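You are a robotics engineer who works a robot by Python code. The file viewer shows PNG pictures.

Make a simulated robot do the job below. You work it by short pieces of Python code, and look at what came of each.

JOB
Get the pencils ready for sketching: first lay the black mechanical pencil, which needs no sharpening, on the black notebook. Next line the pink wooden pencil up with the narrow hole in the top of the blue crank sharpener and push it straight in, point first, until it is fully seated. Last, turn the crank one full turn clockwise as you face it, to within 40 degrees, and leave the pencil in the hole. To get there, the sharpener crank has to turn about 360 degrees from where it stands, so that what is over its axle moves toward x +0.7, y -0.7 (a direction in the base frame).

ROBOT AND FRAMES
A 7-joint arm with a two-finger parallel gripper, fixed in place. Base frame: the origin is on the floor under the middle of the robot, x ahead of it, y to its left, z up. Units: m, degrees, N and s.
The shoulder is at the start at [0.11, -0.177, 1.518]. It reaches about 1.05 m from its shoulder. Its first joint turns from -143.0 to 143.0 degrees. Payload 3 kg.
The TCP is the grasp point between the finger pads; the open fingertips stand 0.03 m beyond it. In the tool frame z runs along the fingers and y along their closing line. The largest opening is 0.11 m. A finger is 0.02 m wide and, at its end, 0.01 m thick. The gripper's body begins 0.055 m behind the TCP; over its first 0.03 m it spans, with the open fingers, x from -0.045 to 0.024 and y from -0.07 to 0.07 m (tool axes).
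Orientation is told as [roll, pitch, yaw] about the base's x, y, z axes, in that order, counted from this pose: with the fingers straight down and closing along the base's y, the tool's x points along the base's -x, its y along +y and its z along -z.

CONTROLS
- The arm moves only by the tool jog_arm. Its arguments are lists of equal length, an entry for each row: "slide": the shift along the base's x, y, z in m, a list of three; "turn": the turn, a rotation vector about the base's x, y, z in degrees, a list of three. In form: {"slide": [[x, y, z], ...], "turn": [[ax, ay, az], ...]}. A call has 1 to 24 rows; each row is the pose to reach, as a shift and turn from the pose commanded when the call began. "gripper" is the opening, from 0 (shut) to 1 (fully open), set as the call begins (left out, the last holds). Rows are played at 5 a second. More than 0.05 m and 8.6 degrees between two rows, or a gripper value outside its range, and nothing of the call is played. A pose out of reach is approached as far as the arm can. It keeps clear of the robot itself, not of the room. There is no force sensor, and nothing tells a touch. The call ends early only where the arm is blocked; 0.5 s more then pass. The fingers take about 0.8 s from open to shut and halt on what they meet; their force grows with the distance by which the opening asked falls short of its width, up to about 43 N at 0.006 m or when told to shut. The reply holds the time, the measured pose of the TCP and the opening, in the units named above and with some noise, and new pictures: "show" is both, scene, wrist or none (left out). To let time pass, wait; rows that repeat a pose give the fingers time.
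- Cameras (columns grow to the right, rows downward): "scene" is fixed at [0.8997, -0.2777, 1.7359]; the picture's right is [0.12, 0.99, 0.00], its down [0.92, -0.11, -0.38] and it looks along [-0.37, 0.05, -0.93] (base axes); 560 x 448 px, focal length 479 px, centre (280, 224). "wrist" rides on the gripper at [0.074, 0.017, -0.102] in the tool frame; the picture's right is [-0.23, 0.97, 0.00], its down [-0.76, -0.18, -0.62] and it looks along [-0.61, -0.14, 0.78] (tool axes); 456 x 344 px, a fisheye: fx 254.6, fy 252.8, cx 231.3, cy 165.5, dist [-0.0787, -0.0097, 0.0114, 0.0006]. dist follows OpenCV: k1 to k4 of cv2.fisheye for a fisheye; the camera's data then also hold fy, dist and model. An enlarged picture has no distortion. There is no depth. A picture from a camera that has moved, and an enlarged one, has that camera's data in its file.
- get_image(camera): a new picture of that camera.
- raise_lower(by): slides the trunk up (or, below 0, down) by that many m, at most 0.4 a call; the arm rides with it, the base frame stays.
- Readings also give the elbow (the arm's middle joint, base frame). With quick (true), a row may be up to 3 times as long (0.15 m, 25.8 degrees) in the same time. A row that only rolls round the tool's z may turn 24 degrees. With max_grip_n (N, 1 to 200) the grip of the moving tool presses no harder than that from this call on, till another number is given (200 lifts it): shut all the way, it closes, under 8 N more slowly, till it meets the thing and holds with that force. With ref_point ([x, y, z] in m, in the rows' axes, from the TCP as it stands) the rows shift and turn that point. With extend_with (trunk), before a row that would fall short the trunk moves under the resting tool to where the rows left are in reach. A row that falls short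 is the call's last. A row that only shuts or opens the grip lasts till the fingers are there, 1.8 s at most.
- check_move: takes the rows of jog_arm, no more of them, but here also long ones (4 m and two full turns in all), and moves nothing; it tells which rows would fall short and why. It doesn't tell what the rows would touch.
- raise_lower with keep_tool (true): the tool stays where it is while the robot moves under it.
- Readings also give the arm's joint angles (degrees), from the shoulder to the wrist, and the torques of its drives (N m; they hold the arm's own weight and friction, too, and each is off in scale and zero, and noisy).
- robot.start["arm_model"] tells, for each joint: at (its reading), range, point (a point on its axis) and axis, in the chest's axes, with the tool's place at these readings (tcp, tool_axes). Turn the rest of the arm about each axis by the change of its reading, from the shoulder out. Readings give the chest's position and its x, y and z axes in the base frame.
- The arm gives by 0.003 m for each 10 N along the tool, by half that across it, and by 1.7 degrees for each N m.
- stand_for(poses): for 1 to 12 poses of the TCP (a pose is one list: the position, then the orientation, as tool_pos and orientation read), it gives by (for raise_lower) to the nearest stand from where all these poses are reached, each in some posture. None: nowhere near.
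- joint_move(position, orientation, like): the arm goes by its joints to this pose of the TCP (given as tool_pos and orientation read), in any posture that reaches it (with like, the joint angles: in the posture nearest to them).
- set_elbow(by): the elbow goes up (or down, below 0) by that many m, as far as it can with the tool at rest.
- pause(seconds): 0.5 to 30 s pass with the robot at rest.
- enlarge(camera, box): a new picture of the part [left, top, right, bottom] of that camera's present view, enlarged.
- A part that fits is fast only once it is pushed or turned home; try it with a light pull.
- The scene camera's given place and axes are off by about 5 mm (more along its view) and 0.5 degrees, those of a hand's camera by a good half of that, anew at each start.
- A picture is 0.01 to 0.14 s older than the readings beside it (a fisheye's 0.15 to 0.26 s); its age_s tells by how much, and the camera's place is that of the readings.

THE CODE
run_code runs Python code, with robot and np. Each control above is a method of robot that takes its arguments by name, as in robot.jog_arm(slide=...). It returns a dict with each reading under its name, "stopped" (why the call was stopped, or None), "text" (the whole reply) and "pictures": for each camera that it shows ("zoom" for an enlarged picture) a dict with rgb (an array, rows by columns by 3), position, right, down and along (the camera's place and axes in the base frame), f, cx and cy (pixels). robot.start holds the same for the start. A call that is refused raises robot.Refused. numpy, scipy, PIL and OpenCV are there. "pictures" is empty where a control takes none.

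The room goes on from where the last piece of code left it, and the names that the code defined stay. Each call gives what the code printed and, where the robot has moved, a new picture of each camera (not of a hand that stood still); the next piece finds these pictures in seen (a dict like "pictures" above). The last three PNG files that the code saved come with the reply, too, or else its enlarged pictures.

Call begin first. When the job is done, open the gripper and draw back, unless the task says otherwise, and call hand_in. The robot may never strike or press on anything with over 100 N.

Request:
begin()

```text
The code runs in /workdir/runs/start0.
clock: 0.0
tool_pos: [0.5383, -0.5408, 1.0192]
orientation: [0.0, 0.1, 0.0]
grip_width: 0.1099
joint angles: [4.3, 13.1, 33.9, 16.9, 54.5, -39.4, -27.8]
joint torques: [-0.73, 11.56, 7.85, 1.97, 0.07, -0.17, -0.19]
elbow: [0.3442, -0.4384, 1.2235]
trunk travel left (down, up): [-0.825, 0.065]
chest position: [0.002, -0.0029, 1.4329]
chest axes: [[1.0, 0.0002, -0.0015], [-0.0002, 1.0, 0.0025], [0.0015, -0.0025, 1.0]]
at 0 s; pictures: scene, wrist
```

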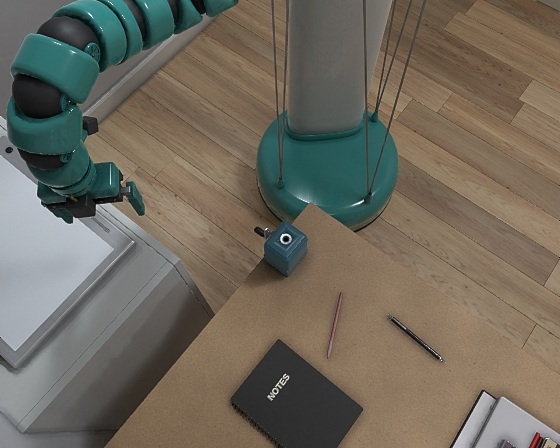

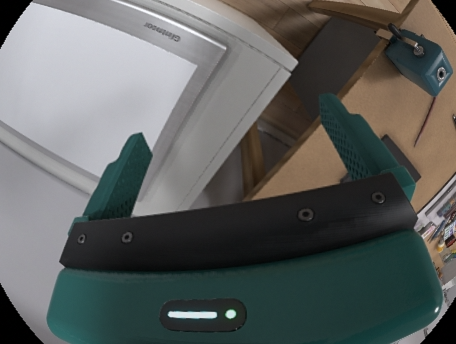

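```python
print(robot.start.keys())
print(robot.start['arm_model'])
for k,v in robot.start['pictures'].items():
    print(k,{a:b for a,b in v.items() if a!='rgb'})
from PIL import Image
r=robot.enlarge(camera='scene',box=[240,205,330,285]); Image.fromarray(r['pictures']['zoom']['rgb']).save('a.png'); print({a:b for a,b in r['pictures']['zoom'].items() if a!='rgb'}, r['pictures']['zoom']['rgb'].shape)
r=robot.enlarge(camera='scene',box=[310,270,460,390]); Image.fromarray(r['pictures']['zoom']['rgb']).save('b.png')
r=robot.enlarge(camera='scene',box=[200,190,520,446]); Image.fromarray(r['pictures']['zoom']['rgb']).save('c.png')
```

```text
dict_keys(['stopped', 'text', 'clock', 'tool_pos', 'orientation', 'grip_width', 'joint angles', 'joint torques', 'elbow', 'trunk travel left (down, up)', 'chest position', 'chest axes', 'pictures', 'arm_model'])
{'at': [4.27, 13.05, 33.88, 16.94, 54.49, -39.4, -27.75], 'range': [[-141.0, 141.0], [-24.0, 37.0], [-36.0, 36.0], [-17.0, 37.0], [-164.0, 164.0], [-39.0, 39.0], [-172.0, 172.0]], 'point': [[0.1078, -0.1734, 0.0857], [0.1513, -0.1771, -0.1212], [0.2239, -0.2192, -0.2134], [0.3434, -0.4348, -0.2113], [0.3942, -0.4614, -0.1803], [0.5335, -0.5348, -0.2148], [0.5336, -0.5351, -0.2748]], 'axis': [[0.0015, -0.0025, -1.0], [-0.2233, -2.9917, 0.0072], [-1.5446, 0.1123, -1.2656], [-2.4485, -1.329, 2.8704], [0.7792, -0.4083, 0.4756], [-1.3964, -2.6552, 0.0079], [0.002, -0.004, -1.0]], 'slides': [False, False, False, False, False, False, False], 'tcp': [0.5339, -0.5356, -0.4098], 'tool_axes': [[-1.0, -0.0003, -0.002], [-0.0002, 1.0, -0.004], [0.002, -0.004, -1.0]]}
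scene {'position': array([ 0.8997, -0.2777,  1.7359]), 'right': array([0.122 , 0.9925, 0.    ]), 'down': array([ 0.9192, -0.113 , -0.3771]), 'along': array([-0.3743,  0.046 , -0.9262]), 'f': 479.3, 'cx': 280.0, 'cy': 224.0, 'age_s': 0.041}
wrist {'position': array([ 0.4624, -0.5228,  1.1208]), 'right': array([2.261e-01, 9.741e-01, 6.000e-04]), 'down': array([ 0.7617, -0.1772,  0.6233]), 'along': array([ 0.6073, -0.1405, -0.782 ]), 'f': 254.6, 'cx': 231.3, 'cy': 165.5, 'fy': 252.8, 'dist': array([-0.0787, -0.0097,  0.0114,  0.0006]), 'model': 'fisheye', 'age_s': 0.168}
{'position': array([ 0.8997, -0.2777,  1.7359]), 'right': array([0.122 , 0.9925, 0.    ]), 'down': array([ 0.9192, -0.113 , -0.3771]), 'along': array([-0.3743,  0.046 , -0.9262]), 'f': 2684.2, 'cx': 252.0, 'cy': 106.4, 'age_s': 0.041} (448, 560, 3)
at 0 s; pictures: a.png, b.png, c.png
```

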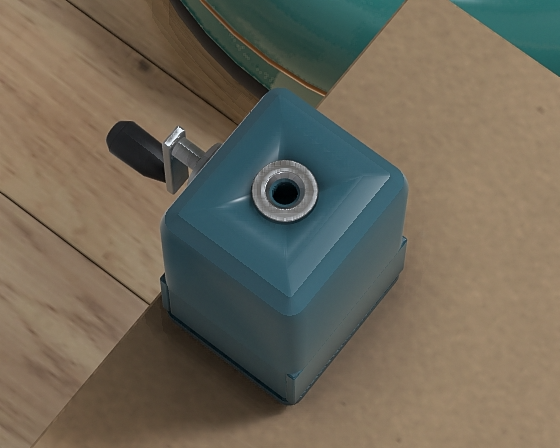

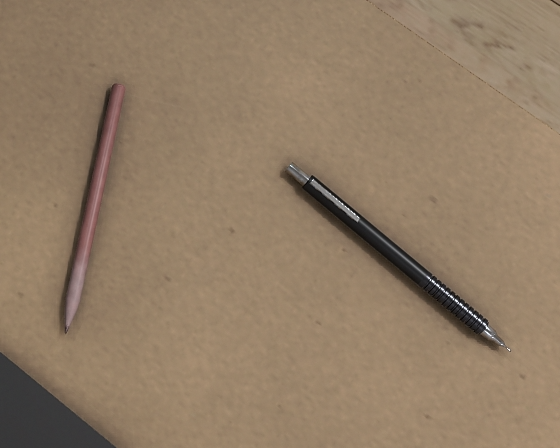

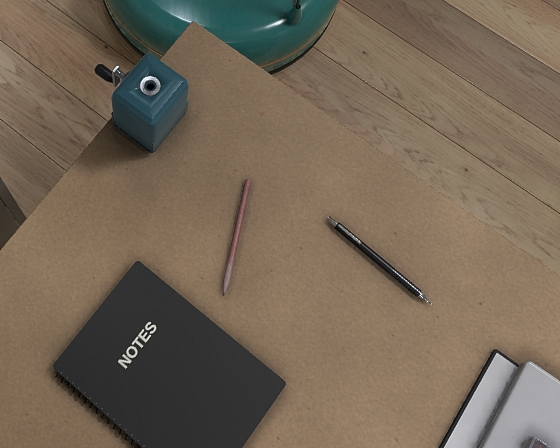

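```python
import cv2
from scipy.spatial.transform import Rotation as Rot
np.set_printoptions(precision=4,suppress=True,linewidth=150)
def ray(p,u,v):
    if p.get('model')=='fisheye':
        K=np.array([[p['f'],0,p['cx']],[0,p['fy'],p['cy']],[0,0,1.]])
        xd=np.array([(u-p['cx'])/p['f'],(v-p['cy'])/p['fy']]); td=np.linalg.norm(xd); th=td; k=p['dist']
        for _ in range(30):
            f=th*(1+k[0]*th**2+k[1]*th**4+k[2]*th**6+k[3]*th**8)-td
            th-=f/(1+3*k[0]*th**2+5*k[1]*th**4+7*k[2]*th**6+9*k[3]*th**8)
        c=np.r_[np.sin(th)*xd/max(td,1e-9),np.cos(th)]
    else:
        c=np.array([(u-p['cx'])/p['f'],(v-p['cy'])/p.get('fy',p['f']),1.])
    d=c[0]*np.array(p['right'])+c[1]*np.array(p['down'])+c[2]*np.array(p['along'])
    return np.array(p['position']),d/np.linalg.norm(d)
def proj(p,X):
    d=np.array(X)-p['position']; c=np.array([d@p['right'],d@p['down'],d@p['along']])
    if p.get('model')=='fisheye':
        r=np.hypot(c[0],c[1]); th=np.arctan2(r,c[2]); k=p['dist']
        td=th*(1+k[0]*th**2+k[1]*th**4+k[2]*th**6+k[3]*th**8)
        return np.array([p['cx']+p['f']*td*c[0]/r,p['cy']+p['fy']*td*c[1]/r])
    return np.array([p['cx']+p['f']*c[0]/c[2],p['cy']+p.get('fy',p['f'])*c[1]/c[2]])
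def atz(p,u,v,z):
    o,d=ray(p,u,v); return o+d*(z-o[2])/d[2]
def tri(obs):
    A=np.zeros((3,3));b=np.zeros(3);R=[]
    for p,u,v in obs:
        o,d=ray(p,u,v); M=np.eye(3)-np.outer(d,d); A+=M;b+=M@o;R.append((o,M))
    X=np.linalg.solve(A,b); return X,np.array([np.linalg.norm(M@(X-o)) for o,M in R])
S0=robot.start['pictures']['scene'];W0=robot.start['pictures']['wrist']
print(tri([(S0,286,239),(W0,441,73)]))
print(tri([(S0,328,359),(W0,415,146)]))
R0=np.diag([-1.,1,-1])
def Rtool(o): return Rot.from_euler('xyz',o,degrees=True).as_matrix()@R0
def ori(R): return Rot.from_matrix(R@R0.T).as_euler('xyz',degrees=True)
print(robot.start['text'])
```

```text
(array([ 0.572 , -0.2244,  0.8481]), array([0.0024, 0.0024]))
(array([ 0.7983, -0.166 ,  0.7413]), array([0.003, 0.003]))
clock: 0.0
tool_pos: [0.5383, -0.5408, 1.0192]
orientation: [0.0, 0.1, 0.0]
grip_width: 0.1099
joint angles: [4.3, 13.1, 33.9, 16.9, 54.5, -39.4, -27.8]
joint torques: [-0.73, 11.56, 7.85, 1.97, 0.07, -0.17, -0.19]
elbow: [0.3442, -0.4384, 1.2235]
trunk travel left (down, up): [-0.825, 0.065]
chest position: [0.002, -0.0029, 1.4329]
chest axes: [[1.0, 0.0002, -0.0015], [-0.0002, 1.0, 0.0025], [0.0015, -0.0025, 1.0]]
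at 0 s; pictures: none, as the robot has not moved
```

```python
for n,(u,v) in dict(pink_end=(340,293),pink_tip=(328,359),blk_end=(388,317),blk_tip=(444,361),nb1=(279,339),nb2=(363,409),nb3=(231,401),corner=(311,203),edge1=(107,446),edge2=(559,372)).items():
    print(n,atz(S0,u,v,0.745))
P=robot.start['tool_pos']
r=robot.check_move(slide=[[0.1,0.2,0.0],[0.15,0.35,-0.05],[0.2,0.55,-0.1],[0.22,0.55,-0.27]],turn=[[0,0,0]]*4); print(r['text'])
print(robot.stand_for(poses=[[0.76,0.02,0.75,0,0,45],[0.73,-0.15,0.75,0,0,0]])['text'])
```

```text
pink_end [ 0.6706 -0.1221  0.745 ]
pink_tip [ 0.8007 -0.1687  0.745 ]
blk_end [ 0.7327 -0.0321  0.745 ]
blk_tip [0.8328 0.0609 0.745 ]
nb1 [ 0.7496 -0.2613  0.745 ]
nb2 [ 0.9012 -0.1166  0.745 ]
nb3 [ 0.8557 -0.3681  0.745 ]
corner [ 0.4567 -0.1523  0.745 ]
edge1 [ 0.9064 -0.6059  0.745 ]
edge2 [0.8812 0.2819 0.745 ]
would fall short: row 4 (row 4: the arm can't take that pose from this posture; short by 0.157 m and 0.0 degrees; the last pose is in reach with the trunk moved by -0.25 m; with extend_with the robot looks for a place from which the rows are in reach)
by: -0.5
at 0 s; pictures: scene, wrist
```

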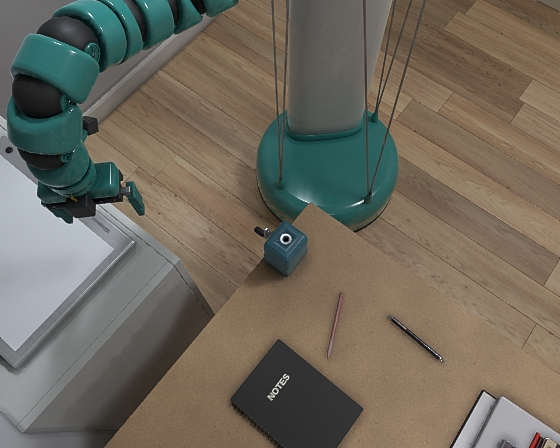

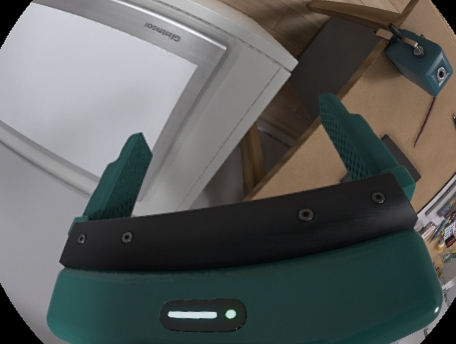

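```python
LOG=[]
state={'cmdP':np.array(robot.start['tool_pos']),'cmdR':Rtool([0,0,0])}
last=robot.start
def rec(r):
    global last
    last=r; LOG.append({k:v for k,v in r.items() if k not in('pictures','text')}); return r
def brief(r):
    print('t',r['clock'],'P',r['tool_pos'],'O',r['orientation'],'g',r['grip_width'],'q',r['joint angles'],'elb',r['elbow'],'chest z',r['chest position'][2],'STOP' if r['stopped'] else '',r['stopped'] or '')
def rows_to(P,R,step=0.03,astep=6,P0=None,R0_=None,n=None):
    P0=state['cmdP'] if P0 is None else P0; Rs=state['cmdR'] if R0_ is None else R0_
    d=np.array(P)-P0; rv=Rot.from_matrix(R@Rs.T).as_rotvec(degrees=True)
    if n is None: n=max(1,int(np.ceil(max(np.linalg.norm(d)/step,np.linalg.norm(rv)/astep))))
    return [(P0+d*(i+1)/n, Rot.from_rotvec(rv*(i+1)/n,degrees=True).as_matrix()@Rs) for i in range(n)]
def enc(poses):
    sl=[(p-state['cmdP']).tolist() for p,R in poses]
    tu=[Rot.from_matrix(R@state['cmdR'].T).as_rotvec(degrees=True).tolist() for p,R in poses]
    return sl,tu
def play(poses,**kw):
    r=None
    for i in range(0,len(poses),24):
        ch=poses[i:i+24]; sl,tu=enc(ch)
        r=rec(robot.jog_arm(slide=sl,turn=tu,**kw))
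        if r['stopped'] or 'short' in r['text']:
            print(r['text']); state['cmdP']=np.array(r['tool_pos']); state['cmdR']=Rtool(r['orientation']); return r
        state['cmdP'],state['cmdR']=np.array(ch[-1][0]),ch[-1][1]
    brief(r); return r
def go(P=None,R=None,step=0.03,astep=6,n=None,**kw):
    P=state['cmdP'] if P is None else np.array(P,float); R=state['cmdR'] if R is None else R
    if np.shape(R)==(3,): R=Rtool(R)
    return play(rows_to(P,R,step,astep,n=n),**kw)
def chk(poses):
    sl,tu=enc(poses); t=robot.check_move(slide=sl,turn=tu)['text']; print(t); return t
def save(p,name,scale=1):
    im=Image.fromarray(p['rgb']); 
    if scale!=1: im=im.resize((int(im.width*scale),int(im.height*scale)),Image.LANCZOS)
    im.save(name)
def zoom(cam,box,name=None):
    p=robot.enlarge(camera=cam,box=[int(x) for x in box])['pictures']['zoom']
    if name: save(p,name)
    return p
def img(cam): return robot.get_image(camera=cam)['pictures'][cam]
r=go([0.62,-0.30,1.02],[0,0,0])
print(r['text'])
```

```text
t 2.4 P [0.6201, -0.3014, 1.0174] O [-0.1, -0.3, -0.1] g 0.1099 q [-15.9, 10.6, 35.0, 21.0, 66.3, -39.8, 9.2] elb [0.404, -0.3317, 1.2154] chest z 1.4329  
clock: 2.4
tool_pos: [0.6201, -0.3014, 1.0174]
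orientation: [-0.1, -0.3, -0.1]
grip_width: 0.1099
joint angles: [-15.9, 10.6, 35.0, 21.0, 66.3, -39.8, 9.2]
joint torques: [-0.48, 12.1, 6.8, 1.27, 0.17, -0.12, -0.19]
elbow: [0.404, -0.3317, 1.2154]
joints allow a turn about the tool's z of: [0.0, 0.0]
trunk travel left (down, up): [-0.825, 0.065]
chest position: [0.003, -0.0028, 1.4329]
chest axes: [[1.0, -0.0001, -0.0016], [0.0001, 1.0, 0.002], [0.0016, -0.002, 1.0]]
at 2 s; pictures: scene, wrist
```

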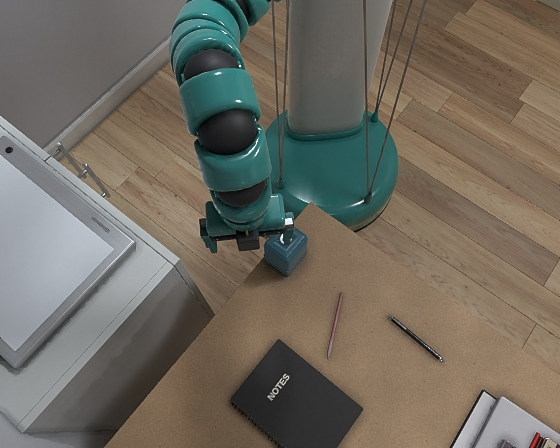

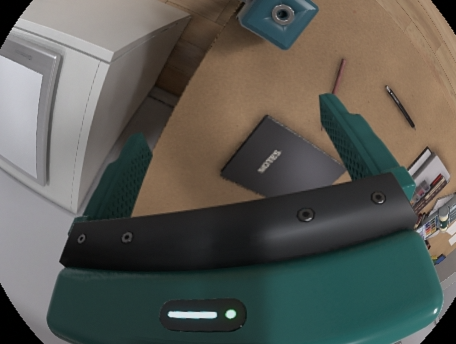

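```python
AM=robot.start['arm_model']
def fk(q,chestP=None,chestA=None,scale=True,allpts=False):
    R=np.eye(3);t=np.zeros(3);pts=[]
    for i in range(7):
        a=np.array(AM['axis'][i]);p=np.array(AM['point'][i]); 
        if not scale: a=a/np.linalg.norm(a)
        pts.append(R@p+t)
        Ri=Rot.from_rotvec(a*(q[i]-AM['at'][i]),degrees=True).as_matrix()
        t=R@(p-Ri@p)+t; R=R@Ri
    P=R@np.array(AM['tcp'])+t; Rt=R@np.array(AM['tool_axes']).T
    cP=np.array(last['chest position'] if chestP is None else chestP); cA=np.array(last['chest axes']).T
    if allpts: return cP+cA@P,cA@Rt,np.array([cP+cA@x for x in pts])
    return cP+cA@P,cA@Rt
for s in (True,False):
    P,R=fk(last['joint angles'],scale=s); print(P,ori(R))
print(fk(last['joint angles'],allpts=True)[2])
W1=seen['wrist'];S1=seen['scene']
save(W1,'a.png',2)
z1=zoom('wrist',[300,40,440,150],'b.png')
z2=zoom('wrist',[220,0,340,70],'c.png')
```

```text
[ 0.6183 -0.3147  1.0068] [-0.3201 -0.2466  0.026 ]
[ 0.631  -0.3183  1.0188] [ 6.8948  0.9359 -8.7853]
[[ 0.1109 -0.1764  1.5181]
 [ 0.1525 -0.1646  1.3111]
 [ 0.223  -0.1824  1.2098]
 [ 0.4054 -0.348   1.2008]
 [ 0.4613 -0.3387  1.233 ]
 [ 0.6174 -0.3136  1.2018]
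 [ 0.6177 -0.314   1.1418]]
at 2 s; pictures: a.png, b.png, c.png
```

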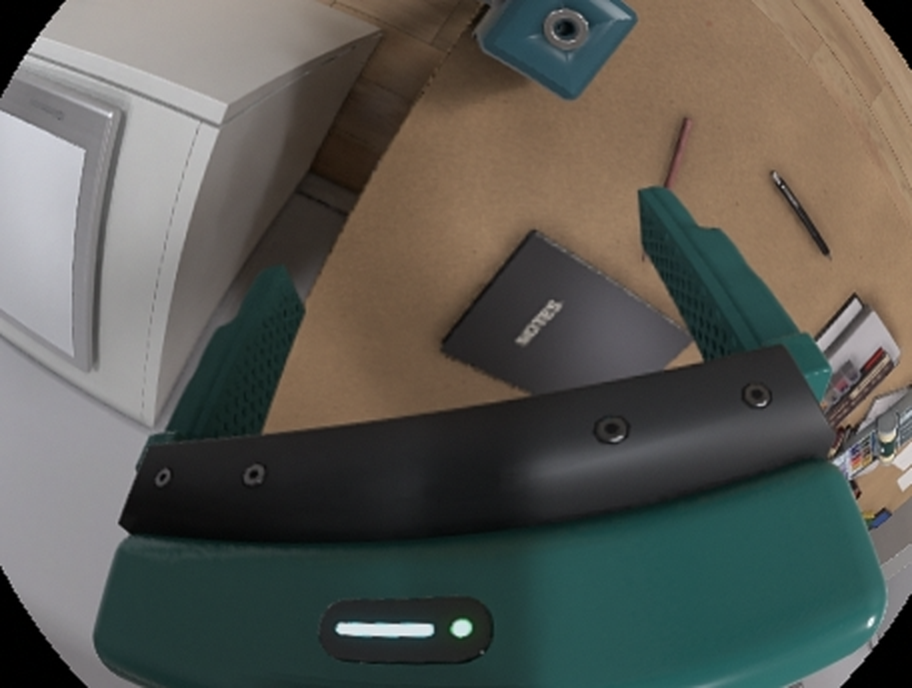

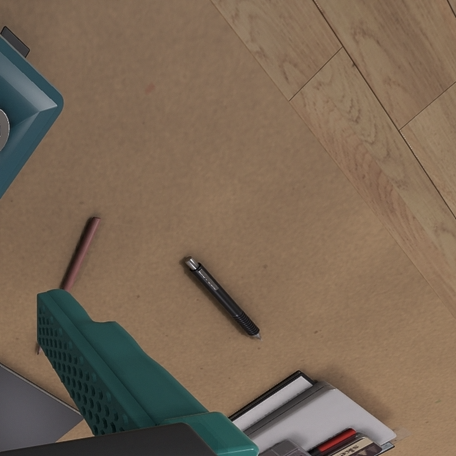

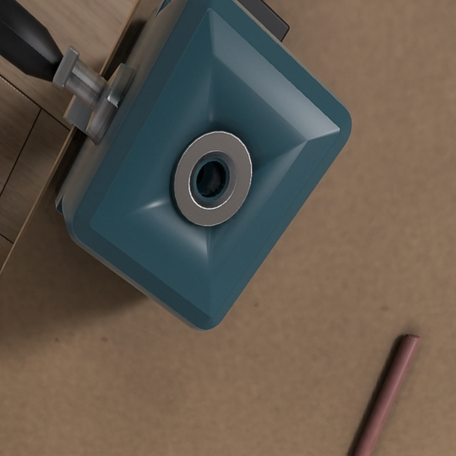

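```python
def sf(poses):
    return robot.stand_for(poses=[list(map(float,p)) for p in poses])['text'].split('\n')[0]
print(sf([[0.78,0.015,0.772,0,0,43]]))
print(sf([[0.878,-0.243,0.785,0,0,43]]))
print(sf([[0.78,0.015,0.772,0,0,43],[0.78,0.015,0.88,0,0,43],[0.878,-0.243,0.785,0,0,43],[0.878,-0.243,0.88,0,0,43]]))
print(sf([[0.70,-0.133,0.772,0,0,-20]]))
print(sf([[0.70,-0.133,0.772,0,0,160]]))
for a in (30,45):
    R=Rot.from_euler('z',-20,degrees=True).as_matrix()@Rot.from_euler('y',-a,degrees=True).as_matrix()@R0
    print(a,R[:,2],R[:,0],sf([[0.68,-0.125,0.77,*ori(R)]]))
    R=R@Rot.from_euler('z',180,degrees=True).as_matrix()
    print(a,R[:,2],R[:,0],sf([[0.68,-0.125,0.77,*ori(R)]]))
```

```text
by: -0.4
by: None
by: None
by: -0.2
by: -0.2
30 [ 0.4698 -0.171  -0.866 ] [-0.8138  0.2962 -0.5   ] by: -0.1
30 [ 0.4698 -0.171  -0.866 ] [ 0.8138 -0.2962  0.5   ] by: -0.1
45 [ 0.6645 -0.2418 -0.7071] [-0.6645  0.2418 -0.7071] by: -0.1
45 [ 0.6645 -0.2418 -0.7071] [ 0.6645 -0.2418  0.7071] by: -0.1
at 2 s; pictures: scene, wrist
```

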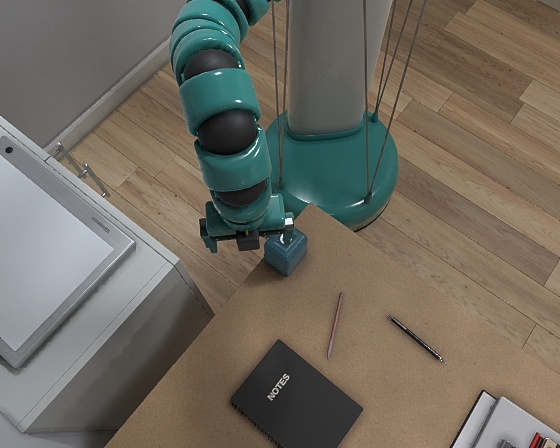

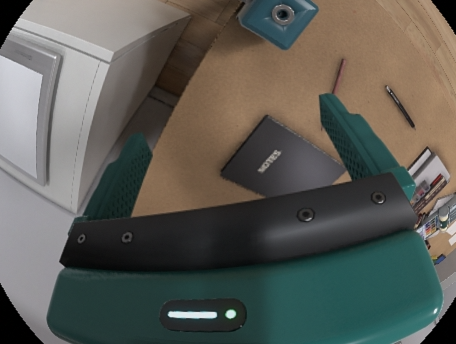

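```python
def Rz(a): return Rot.from_euler('z',a,degrees=True).as_matrix()
def Ry(a): return Rot.from_euler('y',a,degrees=True).as_matrix()
def Rx(a): return Rot.from_euler('x',a,degrees=True).as_matrix()
def RT(yaw,tilt,roll=0): return Rz(yaw)@Ry(-tilt)@R0@Rz(roll)
def pose(P,R): return [*P,*ori(R)]
def tcp_for(tip,R,d=0.03): return np.array(tip)-d*R[:,2]
for tilt in (15,25,35):
  for yaw in (43,20,0):
    A=RT(43,tilt);B=RT(yaw,tilt)
    print(tilt,yaw,sf([pose(tcp_for([0.78,0.015,0.745],A),A),pose(tcp_for([0.78,0.015,0.85],A),A),pose(tcp_for([0.875,-0.243,0.755],B),B),pose(tcp_for([0.875,-0.243,0.83],B),B)]))
```

```text
15 43 by: None
15 20 by: None
15 0 by: None
25 43 by: None
25 20 by: -0.5
25 0 by: -0.4
35 43 by: -0.5
35 20 by: -0.4
35 0 by: -0.3
at 2 s; pictures: scene, wrist
```

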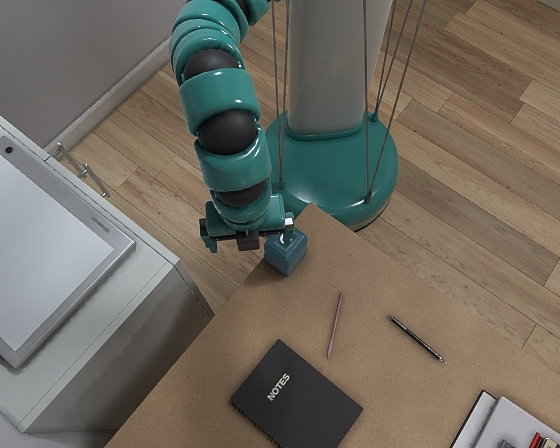

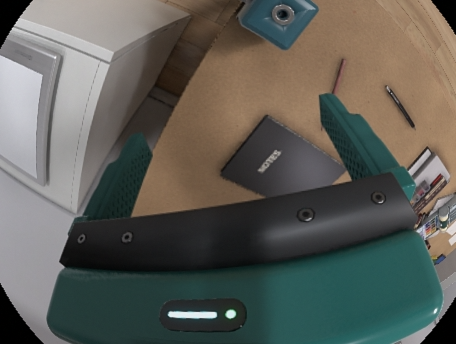

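```python
V=[('W1',W1,z2)]
chk([(np.array([0.53,-0.30,0.95]),RT(20,0))])
chk([(np.array([0.50,-0.32,0.92]),RT(45,10))])
chk([(np.array([0.56,-0.22,0.93]),RT(0,0))])
chk([(np.array([0.50,-0.20,0.92]),RT(-30,10))])
zs=zoom('scene',[185,180,310,280],'a.png')
```

```text
every row is in reach
every row is in reach
every row is in reach
every row is in reach
at 2 s; pictures: scene, wrist, a.png
```

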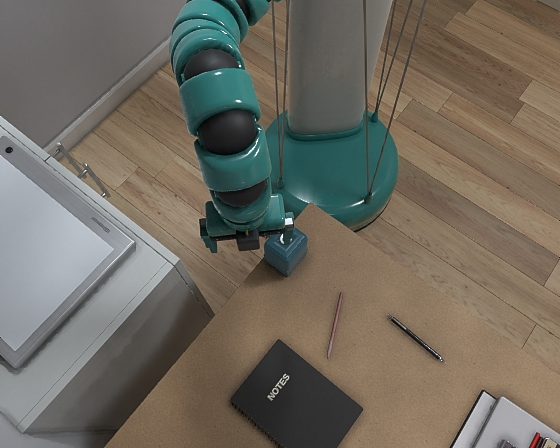

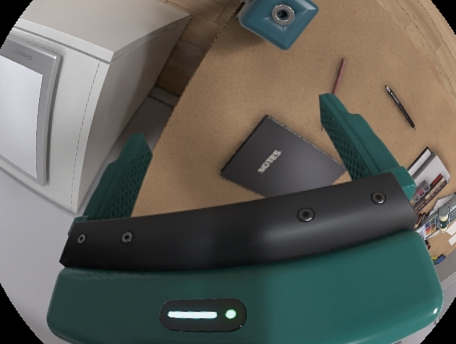

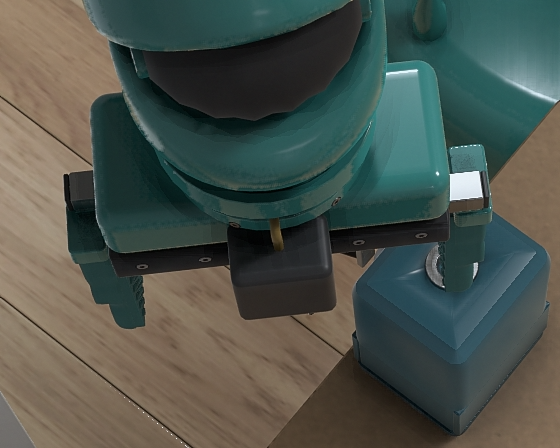

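```python
HOLE=np.array([0.572,-0.2244,0.848])
def zat(cam,X,half,name=None,p=None):
    p=img(cam) if p is None else p
    u,v=proj(p,X); H,W=p['rgb'].shape[:2]
    hw=half*(1.25 if cam=='scene' else 1)
    b=[max(0,u-hw),max(0,v-half),min(W,u+hw),min(H,v+half)]
    return zoom(cam,np.round(b),name)
go([0.56,-0.22,0.99],RT(0,0))
go([0.56,-0.22,0.935],RT(0,0))
robot.pause(seconds=0.5)
A1=zat('wrist',HOLE+[-0.02,-0.02,-0.02],75,'a.png')
A1h=zat('wrist',HOLE,30,'b.png')
A1p=zat('wrist',[0.72,-0.11,0.745],50,'c.png')
print({a:b for a,b in A1.items() if a!='rgb'})
```

```text
t 4.2 P [0.5574, -0.2174, 0.9913] O [-0.1, 0.2, -0.2] g 0.1099 q [-9.9, 7.5, 33.5, 27.5, 76.1, -39.7, 31.0] elb [0.3732, -0.3263, 1.194] chest z 1.4329  
t 5.1 P [0.5564, -0.2182, 0.9364] O [0.1, 0.0, -0.1] g 0.1099 q [-13.3, 5.5, 32.0, 26.1, 68.7, -37.5, 27.3] elb [0.3639, -0.3158, 1.1566] chest z 1.4308  
{'position': array([ 0.4822, -0.2015,  1.0379]), 'right': array([0.2266, 0.974 , 0.0013]), 'down': array([ 0.7607, -0.1778,  0.6243]), 'along': array([ 0.6082, -0.1405, -0.7813]), 'f': 574.5, 'cx': 324.2, 'cy': 466.0, 'age_s': 0.16}
at 6 s; pictures: scene, wrist, a.png, b.png, c.png
```

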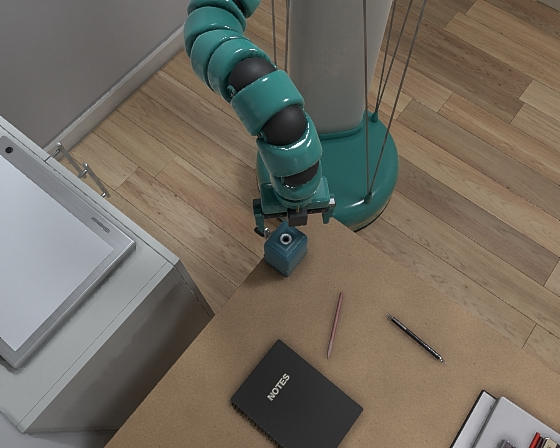

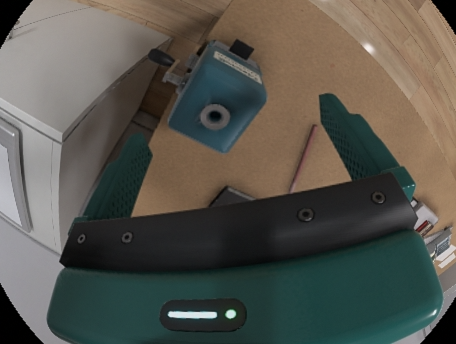

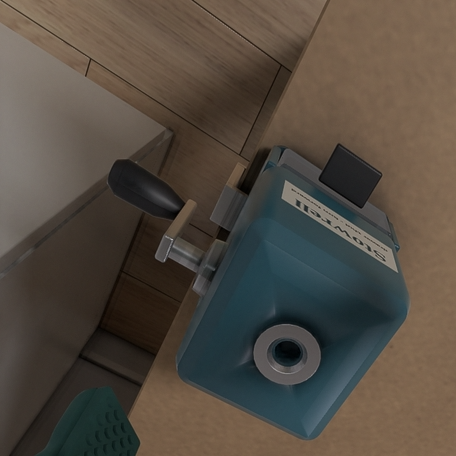

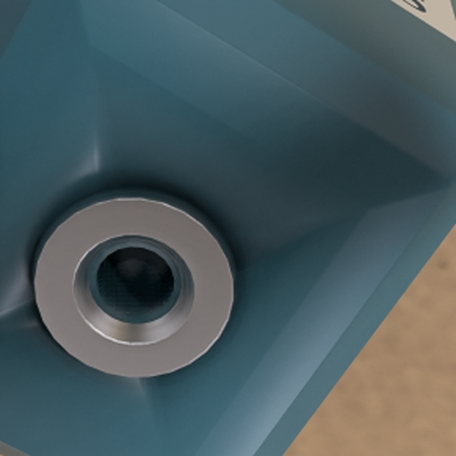

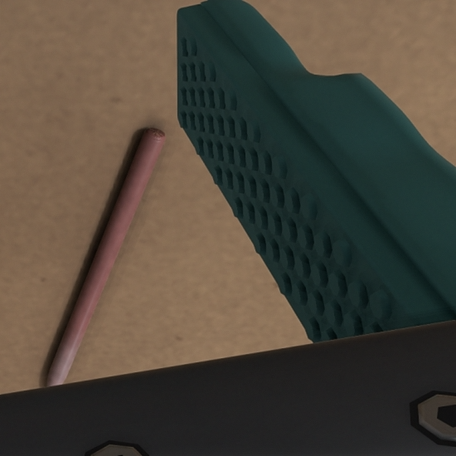

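```python
W2=seen['wrist']
print('hole',tri([(A1h,134,288),(z2,213,179)]), tri([(A1h,134,288),(S0,286,239)]))
print('cab',tri([(W1,113,54),(W2,62,137),(W0,292,68)]),tri([(W1,113,54),(S0,178,260)]))
def sync():
    r=rec(robot.pause(seconds=0.5)); state['cmdP']=np.array(r['tool_pos']); state['cmdR']=Rtool(r['orientation']); return r
sync()
go([0.52,-0.29,0.935],RT(45,10))
robot.pause(seconds=0.5)
A2=zat('wrist',HOLE+[-0.03,-0.03,-0.04],65,'a.png')
A2h=zat('wrist',HOLE,30,'b.png')
```

```text
hole (array([ 0.5686, -0.2345,  0.8626]), array([0.0002, 0.0002])) (array([ 0.5746, -0.231 ,  0.8536]), array([0.0052, 0.0052]))
cab (array([ 0.5687, -0.4618,  0.792 ]), array([0.004 , 0.0017, 0.0025])) (array([ 0.5687, -0.4534,  0.7932]), array([0.0054, 0.0054]))
t 8.2 P [0.5196, -0.2907, 0.934] O [-0.3, -10.1, 45.3] g 0.1099 q [9.7, 3.9, 30.1, 29.2, 72.7, -34.9, -28.1] elb [0.2846, -0.3793, 1.1351] chest z 1.4322
at 9 s; pictures: scene, wrist, a.png, b.png
```

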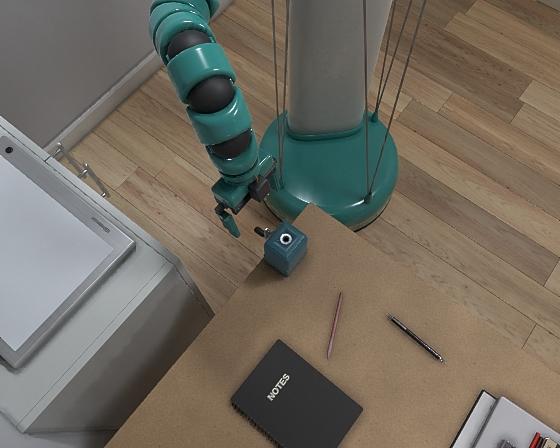

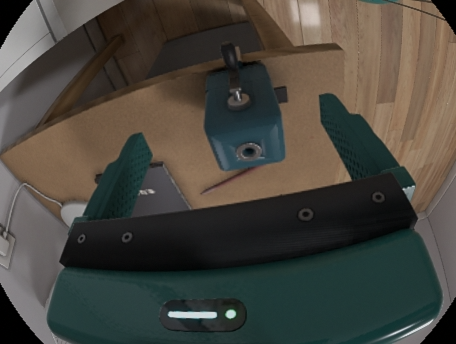

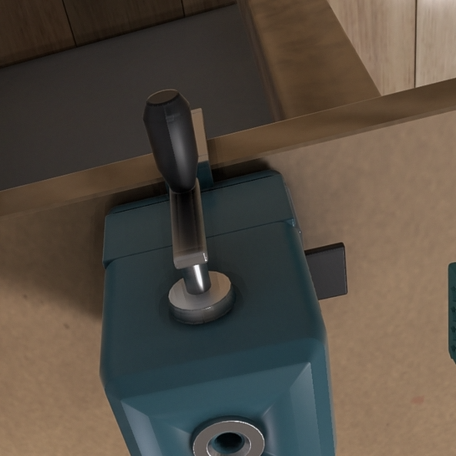

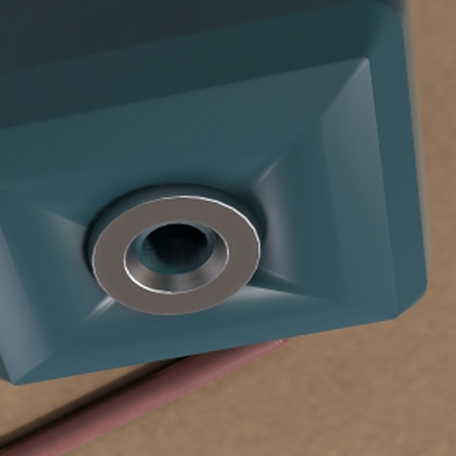

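```python
HOLE=np.array([0.5686,-0.2345,0.8626])
chk([(np.array([0.52,-0.23,0.935]),RT(0,10)),(np.array([0.53,-0.24,0.935]),RT(-45,10))])
go([0.52,-0.23,0.935],RT(0,10))
go([0.53,-0.24,0.935],RT(-45,10))
robot.pause(seconds=0.5)
A3=zat('wrist',HOLE+[-0.03,-0.03,-0.04],65,'a.png')
A3h=zat('wrist',HOLE,30,'b.png')
```

```text
every row is in reach
t 10.6 P [0.5202, -0.229, 0.9338] O [0.1, -9.9, -0.2] g 0.1099 q [3.1, 2.6, 29.6, 32.1, 64.1, -35.6, 31.3] elb [0.2948, -0.3416, 1.1337] chest z 1.4338  
t 12.6 P [0.5291, -0.2404, 0.935] O [-0.2, -9.6, -44.8] g 0.1099 q [-2.8, 3.4, 29.1, 31.1, 57.9, -38.1, 75.5] elb [0.3155, -0.3234, 1.1325] chest z 1.4335
at 13 s; pictures: scene, wrist, a.png, b.png
```

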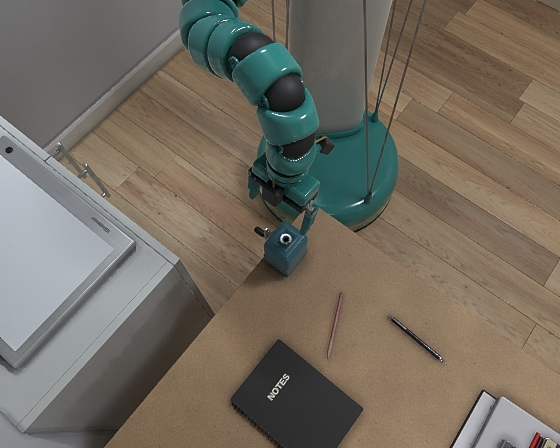

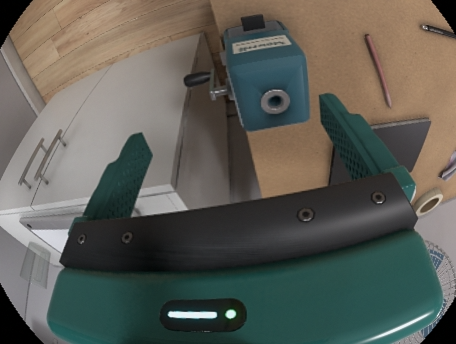

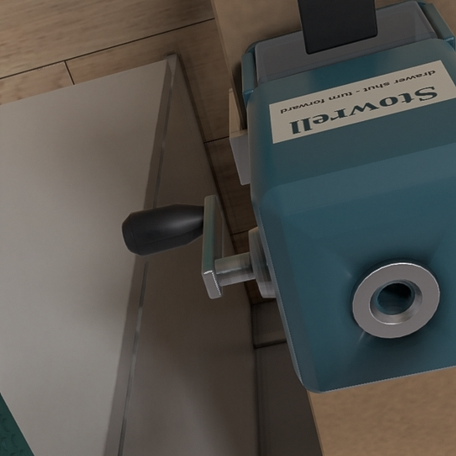

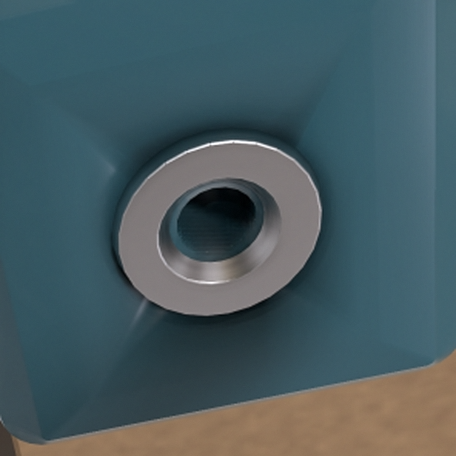

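```python
W3=seen['wrist']
A3p=zoom('wrist',[335,25,425,115],'a.png')
A3n=zoom('wrist',[385,80,455,150],'b.png')
A3d=zoom('wrist',[220,0,300,80],'c.png')
```

```text
at 13 s; pictures: a.png, b.png, c.png
```

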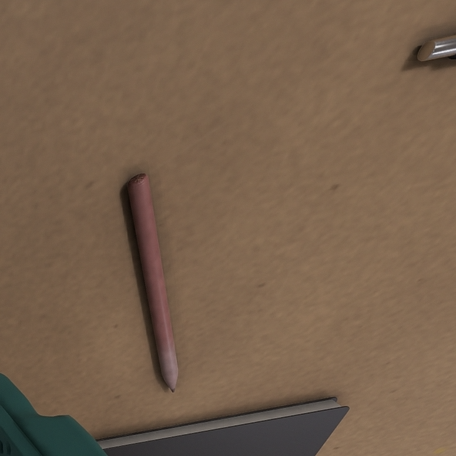

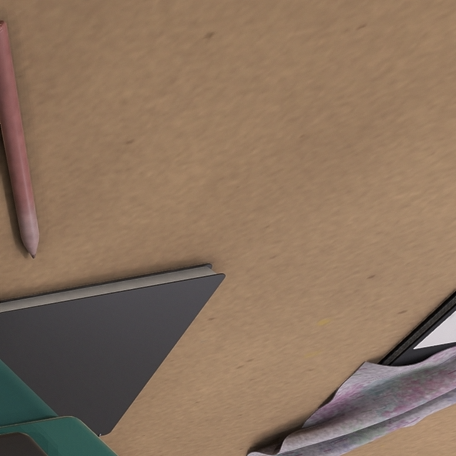

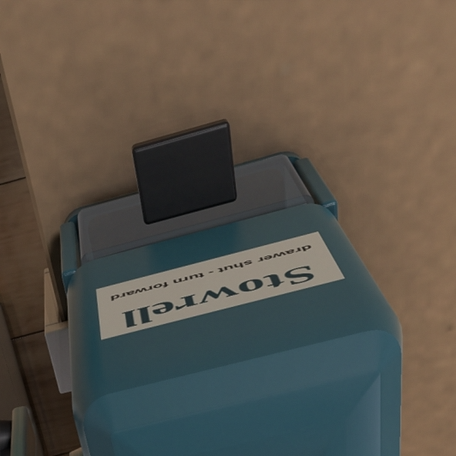

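```python
chk([(np.array([0.55,-0.25,0.94]),RT(30,0)),(np.array([0.57,-0.26,0.94]),RT(125,0))])
go([0.55,-0.25,0.945],RT(30,0))
go([0.57,-0.26,0.94],RT(125,0))
robot.pause(seconds=0.5)
A4=zat('wrist',HOLE+[-0.03,-0.03,-0.04],65,'a.png')
A4h=zat('wrist',HOLE,30,'b.png')
```

```text
every row is in reach
t 16.0 P [0.55, -0.25, 0.9451] O [0.1, 0.0, 30.3] g 0.1099 q [-7.9, 5.6, 31.8, 26.6, 69.1, -37.8, -6.3] elb [0.3505, -0.334, 1.1595] chest z 1.4339  
t 19.7 P [0.5706, -0.2601, 0.9392] O [0.0, -0.4, 125.1] g 0.1099 q [-10.9, 6.3, 31.4, 24.6, 65.9, -37.5, -105.9] elb [0.3647, -0.329, 1.1547] chest z 1.4334
at 20 s; pictures: scene, wrist, a.png, b.png
```

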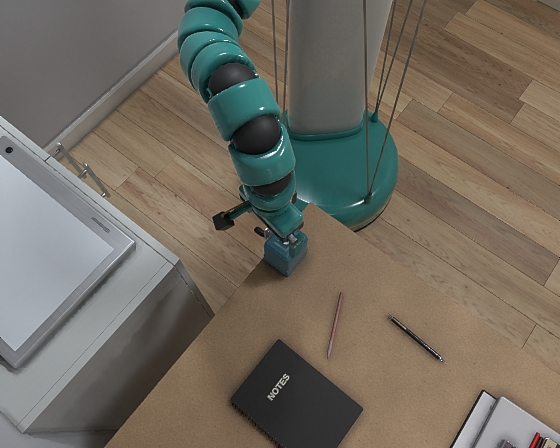

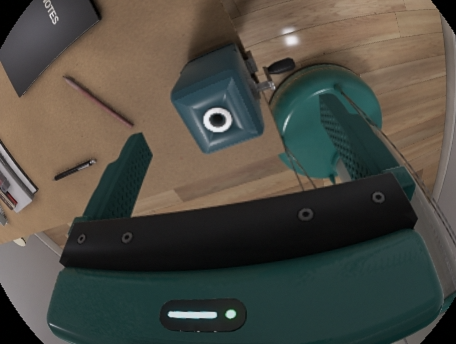

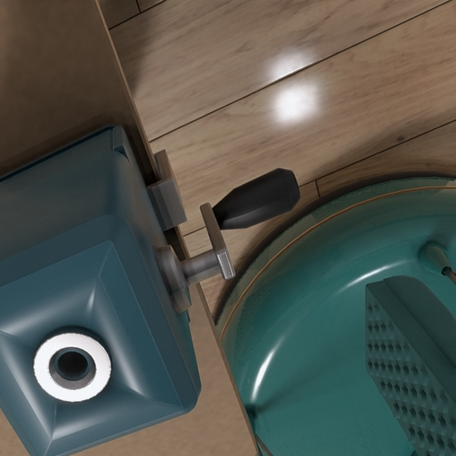

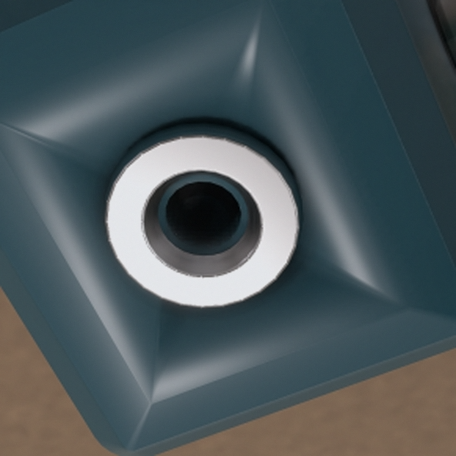

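```python
W4=seen['wrist']
A4p=zoom('wrist',[55,55,145,145],'a.png')
A4b=zoom('wrist',[40,135,110,205],'b.png')
Sp=zoom('scene',[320,278,450,382],'c.png')
```

```text
at 20 s; pictures: a.png, b.png, c.png
```

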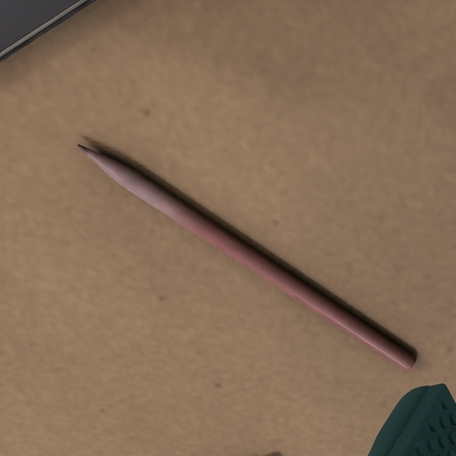

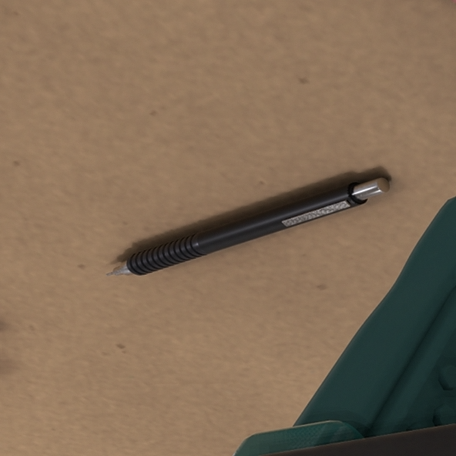

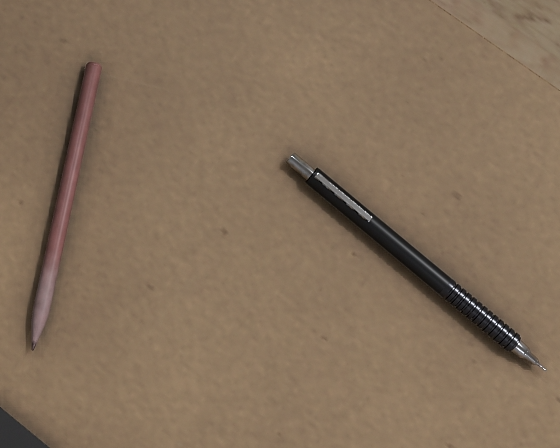

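```python
from scipy.optimize import least_squares
Sz={k:v for k,v in S0.items()}; Sz.update(f=2684.2,cx=252.0,cy=106.4)
OBS={'hole':[(A1h,134,287.5),(z2,213,178.5),(A2h,176,255),(A3h,220,228),(A4h,202.5,221),(Sz,285,190.5)],
'ptip':[(A3p,172,391),(A3n,33,258),(A4p,78,145),(Sp,32.5,351)],
'pend':[(A3p,138,180),(A4p,413,358),(Sp,93,65),(A1p,153,134),(z2,409,339)],
'bend':[(A4b,386,185),(Sp,291,158),(z1,189,261),(A3p,424,52)],
'btip':[(A4b,106,275),(Sp,546,370)]}
CAL=np.zeros(12)
def is_scene(p): return np.linalg.norm(np.array(p['position'])-S0['position'])<1e-3
def cor(p,c=None):
    c=CAL if c is None else c
    k=c[6:12] if is_scene(p) else c[0:6]
    A=np.array([p['right'],p['down'],p['along']]).T
    q=dict(p); q['position']=np.array(p['position'])+A@k[:3]
    A2_=A@Rot.from_rotvec(k[3:]).as_matrix(); q['right'],q['down'],q['along']=A2_.T
    return q
def BA(OBS):
    names=list(OBS); X0=np.concatenate([tri(OBS[n])[0] for n in names])
    def res(x,show=False):
        c=x[:12]; out=[c[:3]/0.003,c[3:6]/np.radians(0.3),c[6:9]/np.array([0.005,0.005,0.008]),c[9:]/np.radians(0.5)]
        for i,n in enumerate(names):
            X=x[12+3*i:15+3*i]; e=[]
            for p,u,v in OBS[n]:
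                q=cor(p,c); o,d=ray(q,u,v); w=X-o; D=np.linalg.norm(w)
                err=w-d*(w@d); s=0.0005 if is_scene(p) else np.hypot(0.0004,D*0.002)
                out.append(err/s); e.append(np.linalg.norm(err)*1000)
            if show: print(n,X,np.round(e,1))
        return np.concatenate(out)
    s=least_squares(res,np.r_[np.zeros(12),X0]); res(s.x,True)
    cov=np.linalg.inv(s.jac.T@s.jac); sd=np.sqrt(np.diag(cov))
    print('wrist',s.x[:3],np.degrees(s.x[3:6]),'scene',s.x[6:9],np.degrees(s.x[9:12])); print('sd',sd[12:].reshape(-1,3))
    return s.x[:12],{n:s.x[12+3*i:15+3*i] for i,n in enumerate(names)}
CAL,PT=BA(OBS)
```

```text
hole [ 0.5707 -0.2339  0.8593] [0.3 0.8 0.3 0.1 0.1 0.2]
ptip [ 0.7945 -0.1768  0.7498] [1.  0.5 1.3 0.1]
pend [ 0.6648 -0.1271  0.7501] [0.7 1.7 0.4 0.6 0.4]
bend [ 0.7206 -0.0405  0.7516] [0.9 0.2 2.2 1.4]
btip [0.8308 0.0555 0.7535] [0.2 0. ]
wrist [ 0.0011 -0.0001  0.0017] [-0.0429 -0.0626  0.0414] scene [-0.0016 -0.0028 -0.0004] [ 0.1954 -0.4124 -0.193 ]
sd [[0.0003 0.0004 0.0021]
 [0.0012 0.001  0.0024]
 [0.0008 0.0008 0.0024]
 [0.0012 0.0013 0.0025]
 [0.0018 0.0021 0.0031]]
at 20 s; pictures: none, as the robot has not moved
```

```python
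go([0.60,-0.20,0.98],RT(80,10))
go([0.66,-0.10,0.98],RT(42,28))
r=rec(robot.raise_lower(by=-0.12,keep_tool=True)); brief(r); print(r['text'])
```

```text
t 22.2 P [0.6016, -0.1998, 0.9791] O [0.1, -10.2, 80.0] g 0.1099 q [-11.6, 8.6, 29.4, 24.1, 71.6, -38.0, -57.6] elb [0.391, -0.3174, 1.1685] chest z 1.4324  
t 24.2 P [0.66, -0.0993, 0.9793] O [-0.2, -28.0, 42.5] g 0.1099 q [-19.1, 6.7, 27.8, 24.7, 65.3, -29.3, -13.8] elb [0.3889, -0.275, 1.1371] chest z 1.4336  
t 27.7 P [0.6612, -0.1014, 0.9791] O [-0.2, -27.9, 42.2] g 0.1099 q [-10.8, 10.1, 25.6, 27.7, 68.4, -34.6, -7.7] elb [0.4131, -0.2773, 1.0921] chest z 1.342  
clock: 27.7
tool_pos: [0.6612, -0.1014, 0.9791]
orientation: [-0.2, -27.9, 42.2]
grip_width: 0.1099
joint angles: [-10.8, 10.1, 25.6, 27.7, 68.4, -34.6, -7.7]
joint torques: [-0.79, 13.37, 3.49, 1.38, 0.18, 0.41, -0.14]
elbow: [0.4131, -0.2773, 1.0921]
out of reach, approached as far as the arm can: row 1
trunk travel left (down, up): [-0.734, 0.156]
chest position: [0.0017, -0.0023, 1.342]
chest axes: [[1.0, 0.0, -0.0017], [0.0, 1.0, 0.0015], [0.0017, -0.0015, 1.0]]
at 28 s; pictures: scene, wrist
```

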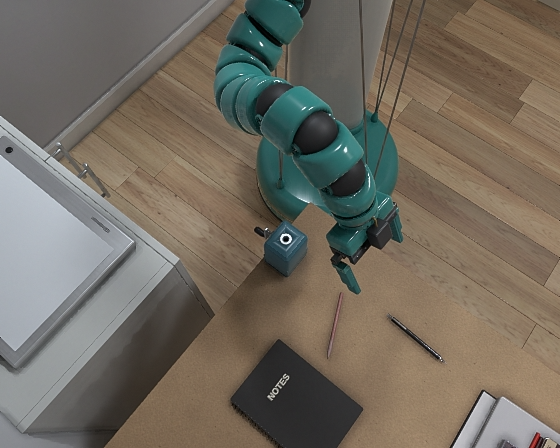

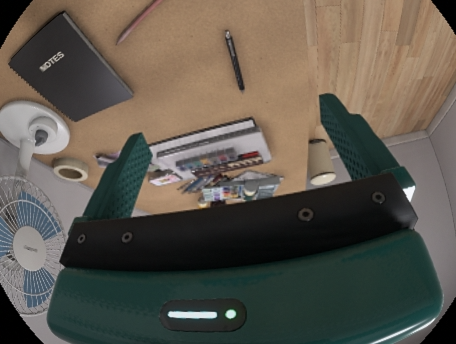

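```python
sync()
W5=img('wrist')
A5b=zoom('wrist',[195,20,275,100])
A5n=zoom('wrist',[0,0,150,130])
F1=zoom('wrist',[295,80,355,140],'a.png')
F2=zoom('wrist',[110,120,170,180],'b.png')
r=go(gripper=0.3); robot.pause(seconds=0.5); g2=r['grip_width']
F3=zoom('wrist',[180,80,300,200],'c.png')
```

```text
t 29.2 P [0.6616, -0.1013, 0.9794] O [0.2, -28.0, 42.0] g 0.0334 q [-10.8, 10.2, 25.5, 27.6, 68.5, -34.7, -7.7] elb [0.4131, -0.2773, 1.0921] chest z 1.342
at 30 s; pictures: scene, wrist, a.png, b.png, c.png
```

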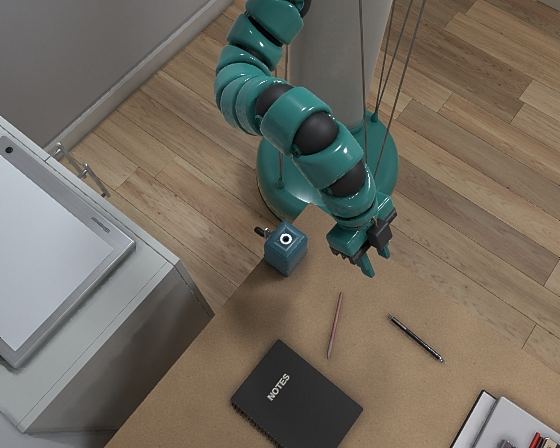

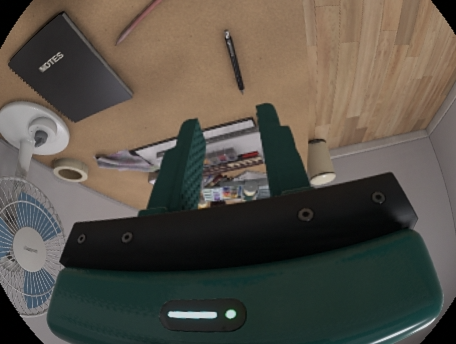

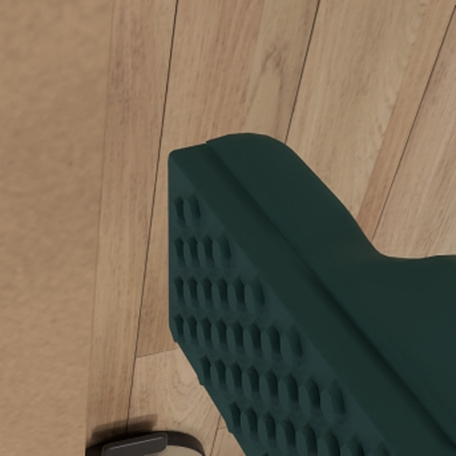

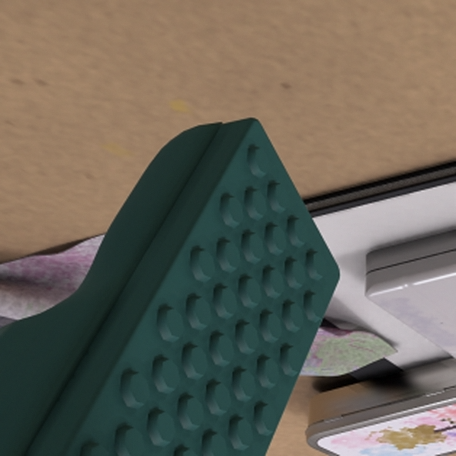

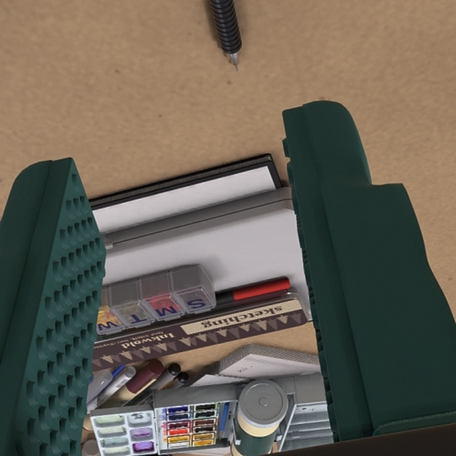

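```python
Rw=np.array([W0['right'],W0['down'],W0['along']]).T
Rt=Rtool(robot.start['orientation']); MR=Rt.T@Rw; MP=Rt.T@(W0['position']-np.array(robot.start['tool_pos'])); print(MR.T,MP)
def toolpose(p):
    A=np.array([p['right'],p['down'],p['along']]).T; R=A@MR.T; return np.array(p['position'])-R@MP,R
def intool(p,c=True):
    P,R=toolpose(p); q=cor(p) if c else dict(p)
    q['position']=R.T@(q['position']-P)
    for k in('right','down','along'): q[k]=R.T@np.array(q[k])
    return q
def shifted(p,dy):
    q=dict(p); q['position']=p['position']+np.array([0,dy,0]); return q
for c in (False,True):
    f1,f2,f3=[intool(x,c) for x in (F1,F2,F3)]
    a=0.1099/2;b=0.0334/2
    print('R near',tri([(shifted(f1,-a),169,152),(shifted(f3,-b),283,111)]))
    print('L near',tri([(shifted(f2,a),256,118),(shifted(f3,b),73,157)]))
    print('L far',tri([(shifted(f2,a),340,274),(shifted(f3,b),106,250)]))
    print('near',tri([(shifted(f1,-a-0.0005),169,152),(shifted(f2,a+0.0005),256,118)]),'far',tri([(shifted(f1,-a-0.0005),171,332),(shifted(f2,a+0.0005),340,274)]))
save(A5b,'a.png');save(A5n,'b.png')
```

```text
[[-0.2261  0.9741 -0.001 ]
 [-0.7606 -0.1772 -0.6246]
 [-0.6087 -0.1405  0.7809]] [ 0.0761  0.018  -0.1015]
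R near (array([0.0125, 0.0014, 0.0318]), array([0.0001, 0.0001]))
L near (array([ 0.0124, -0.0002,  0.031 ]), array([0.0001, 0.0001]))
L far (array([-0.0067, -0.0002,  0.0311]), array([0.0003, 0.0003]))
near (array([0.0128, 0.0005, 0.0306]), array([0.0003, 0.0003])) far (array([-0.0064,  0.0007,  0.0303]), array([0.0001, 0.0001]))
R near (array([0.0112, 0.0021, 0.0332]), array([0.0001, 0.0001]))
L near (array([0.0112, 0.0005, 0.0322]), array([0.0001, 0.0001]))
L far (array([-0.0079,  0.0005,  0.0324]), array([0.0003, 0.0003]))
near (array([0.0116, 0.0012, 0.0319]), array([0.0003, 0.0003])) far (array([-0.0076,  0.0014,  0.0317]), array([0.0001, 0.0001]))
at 30 s; pictures: a.png, b.png
```

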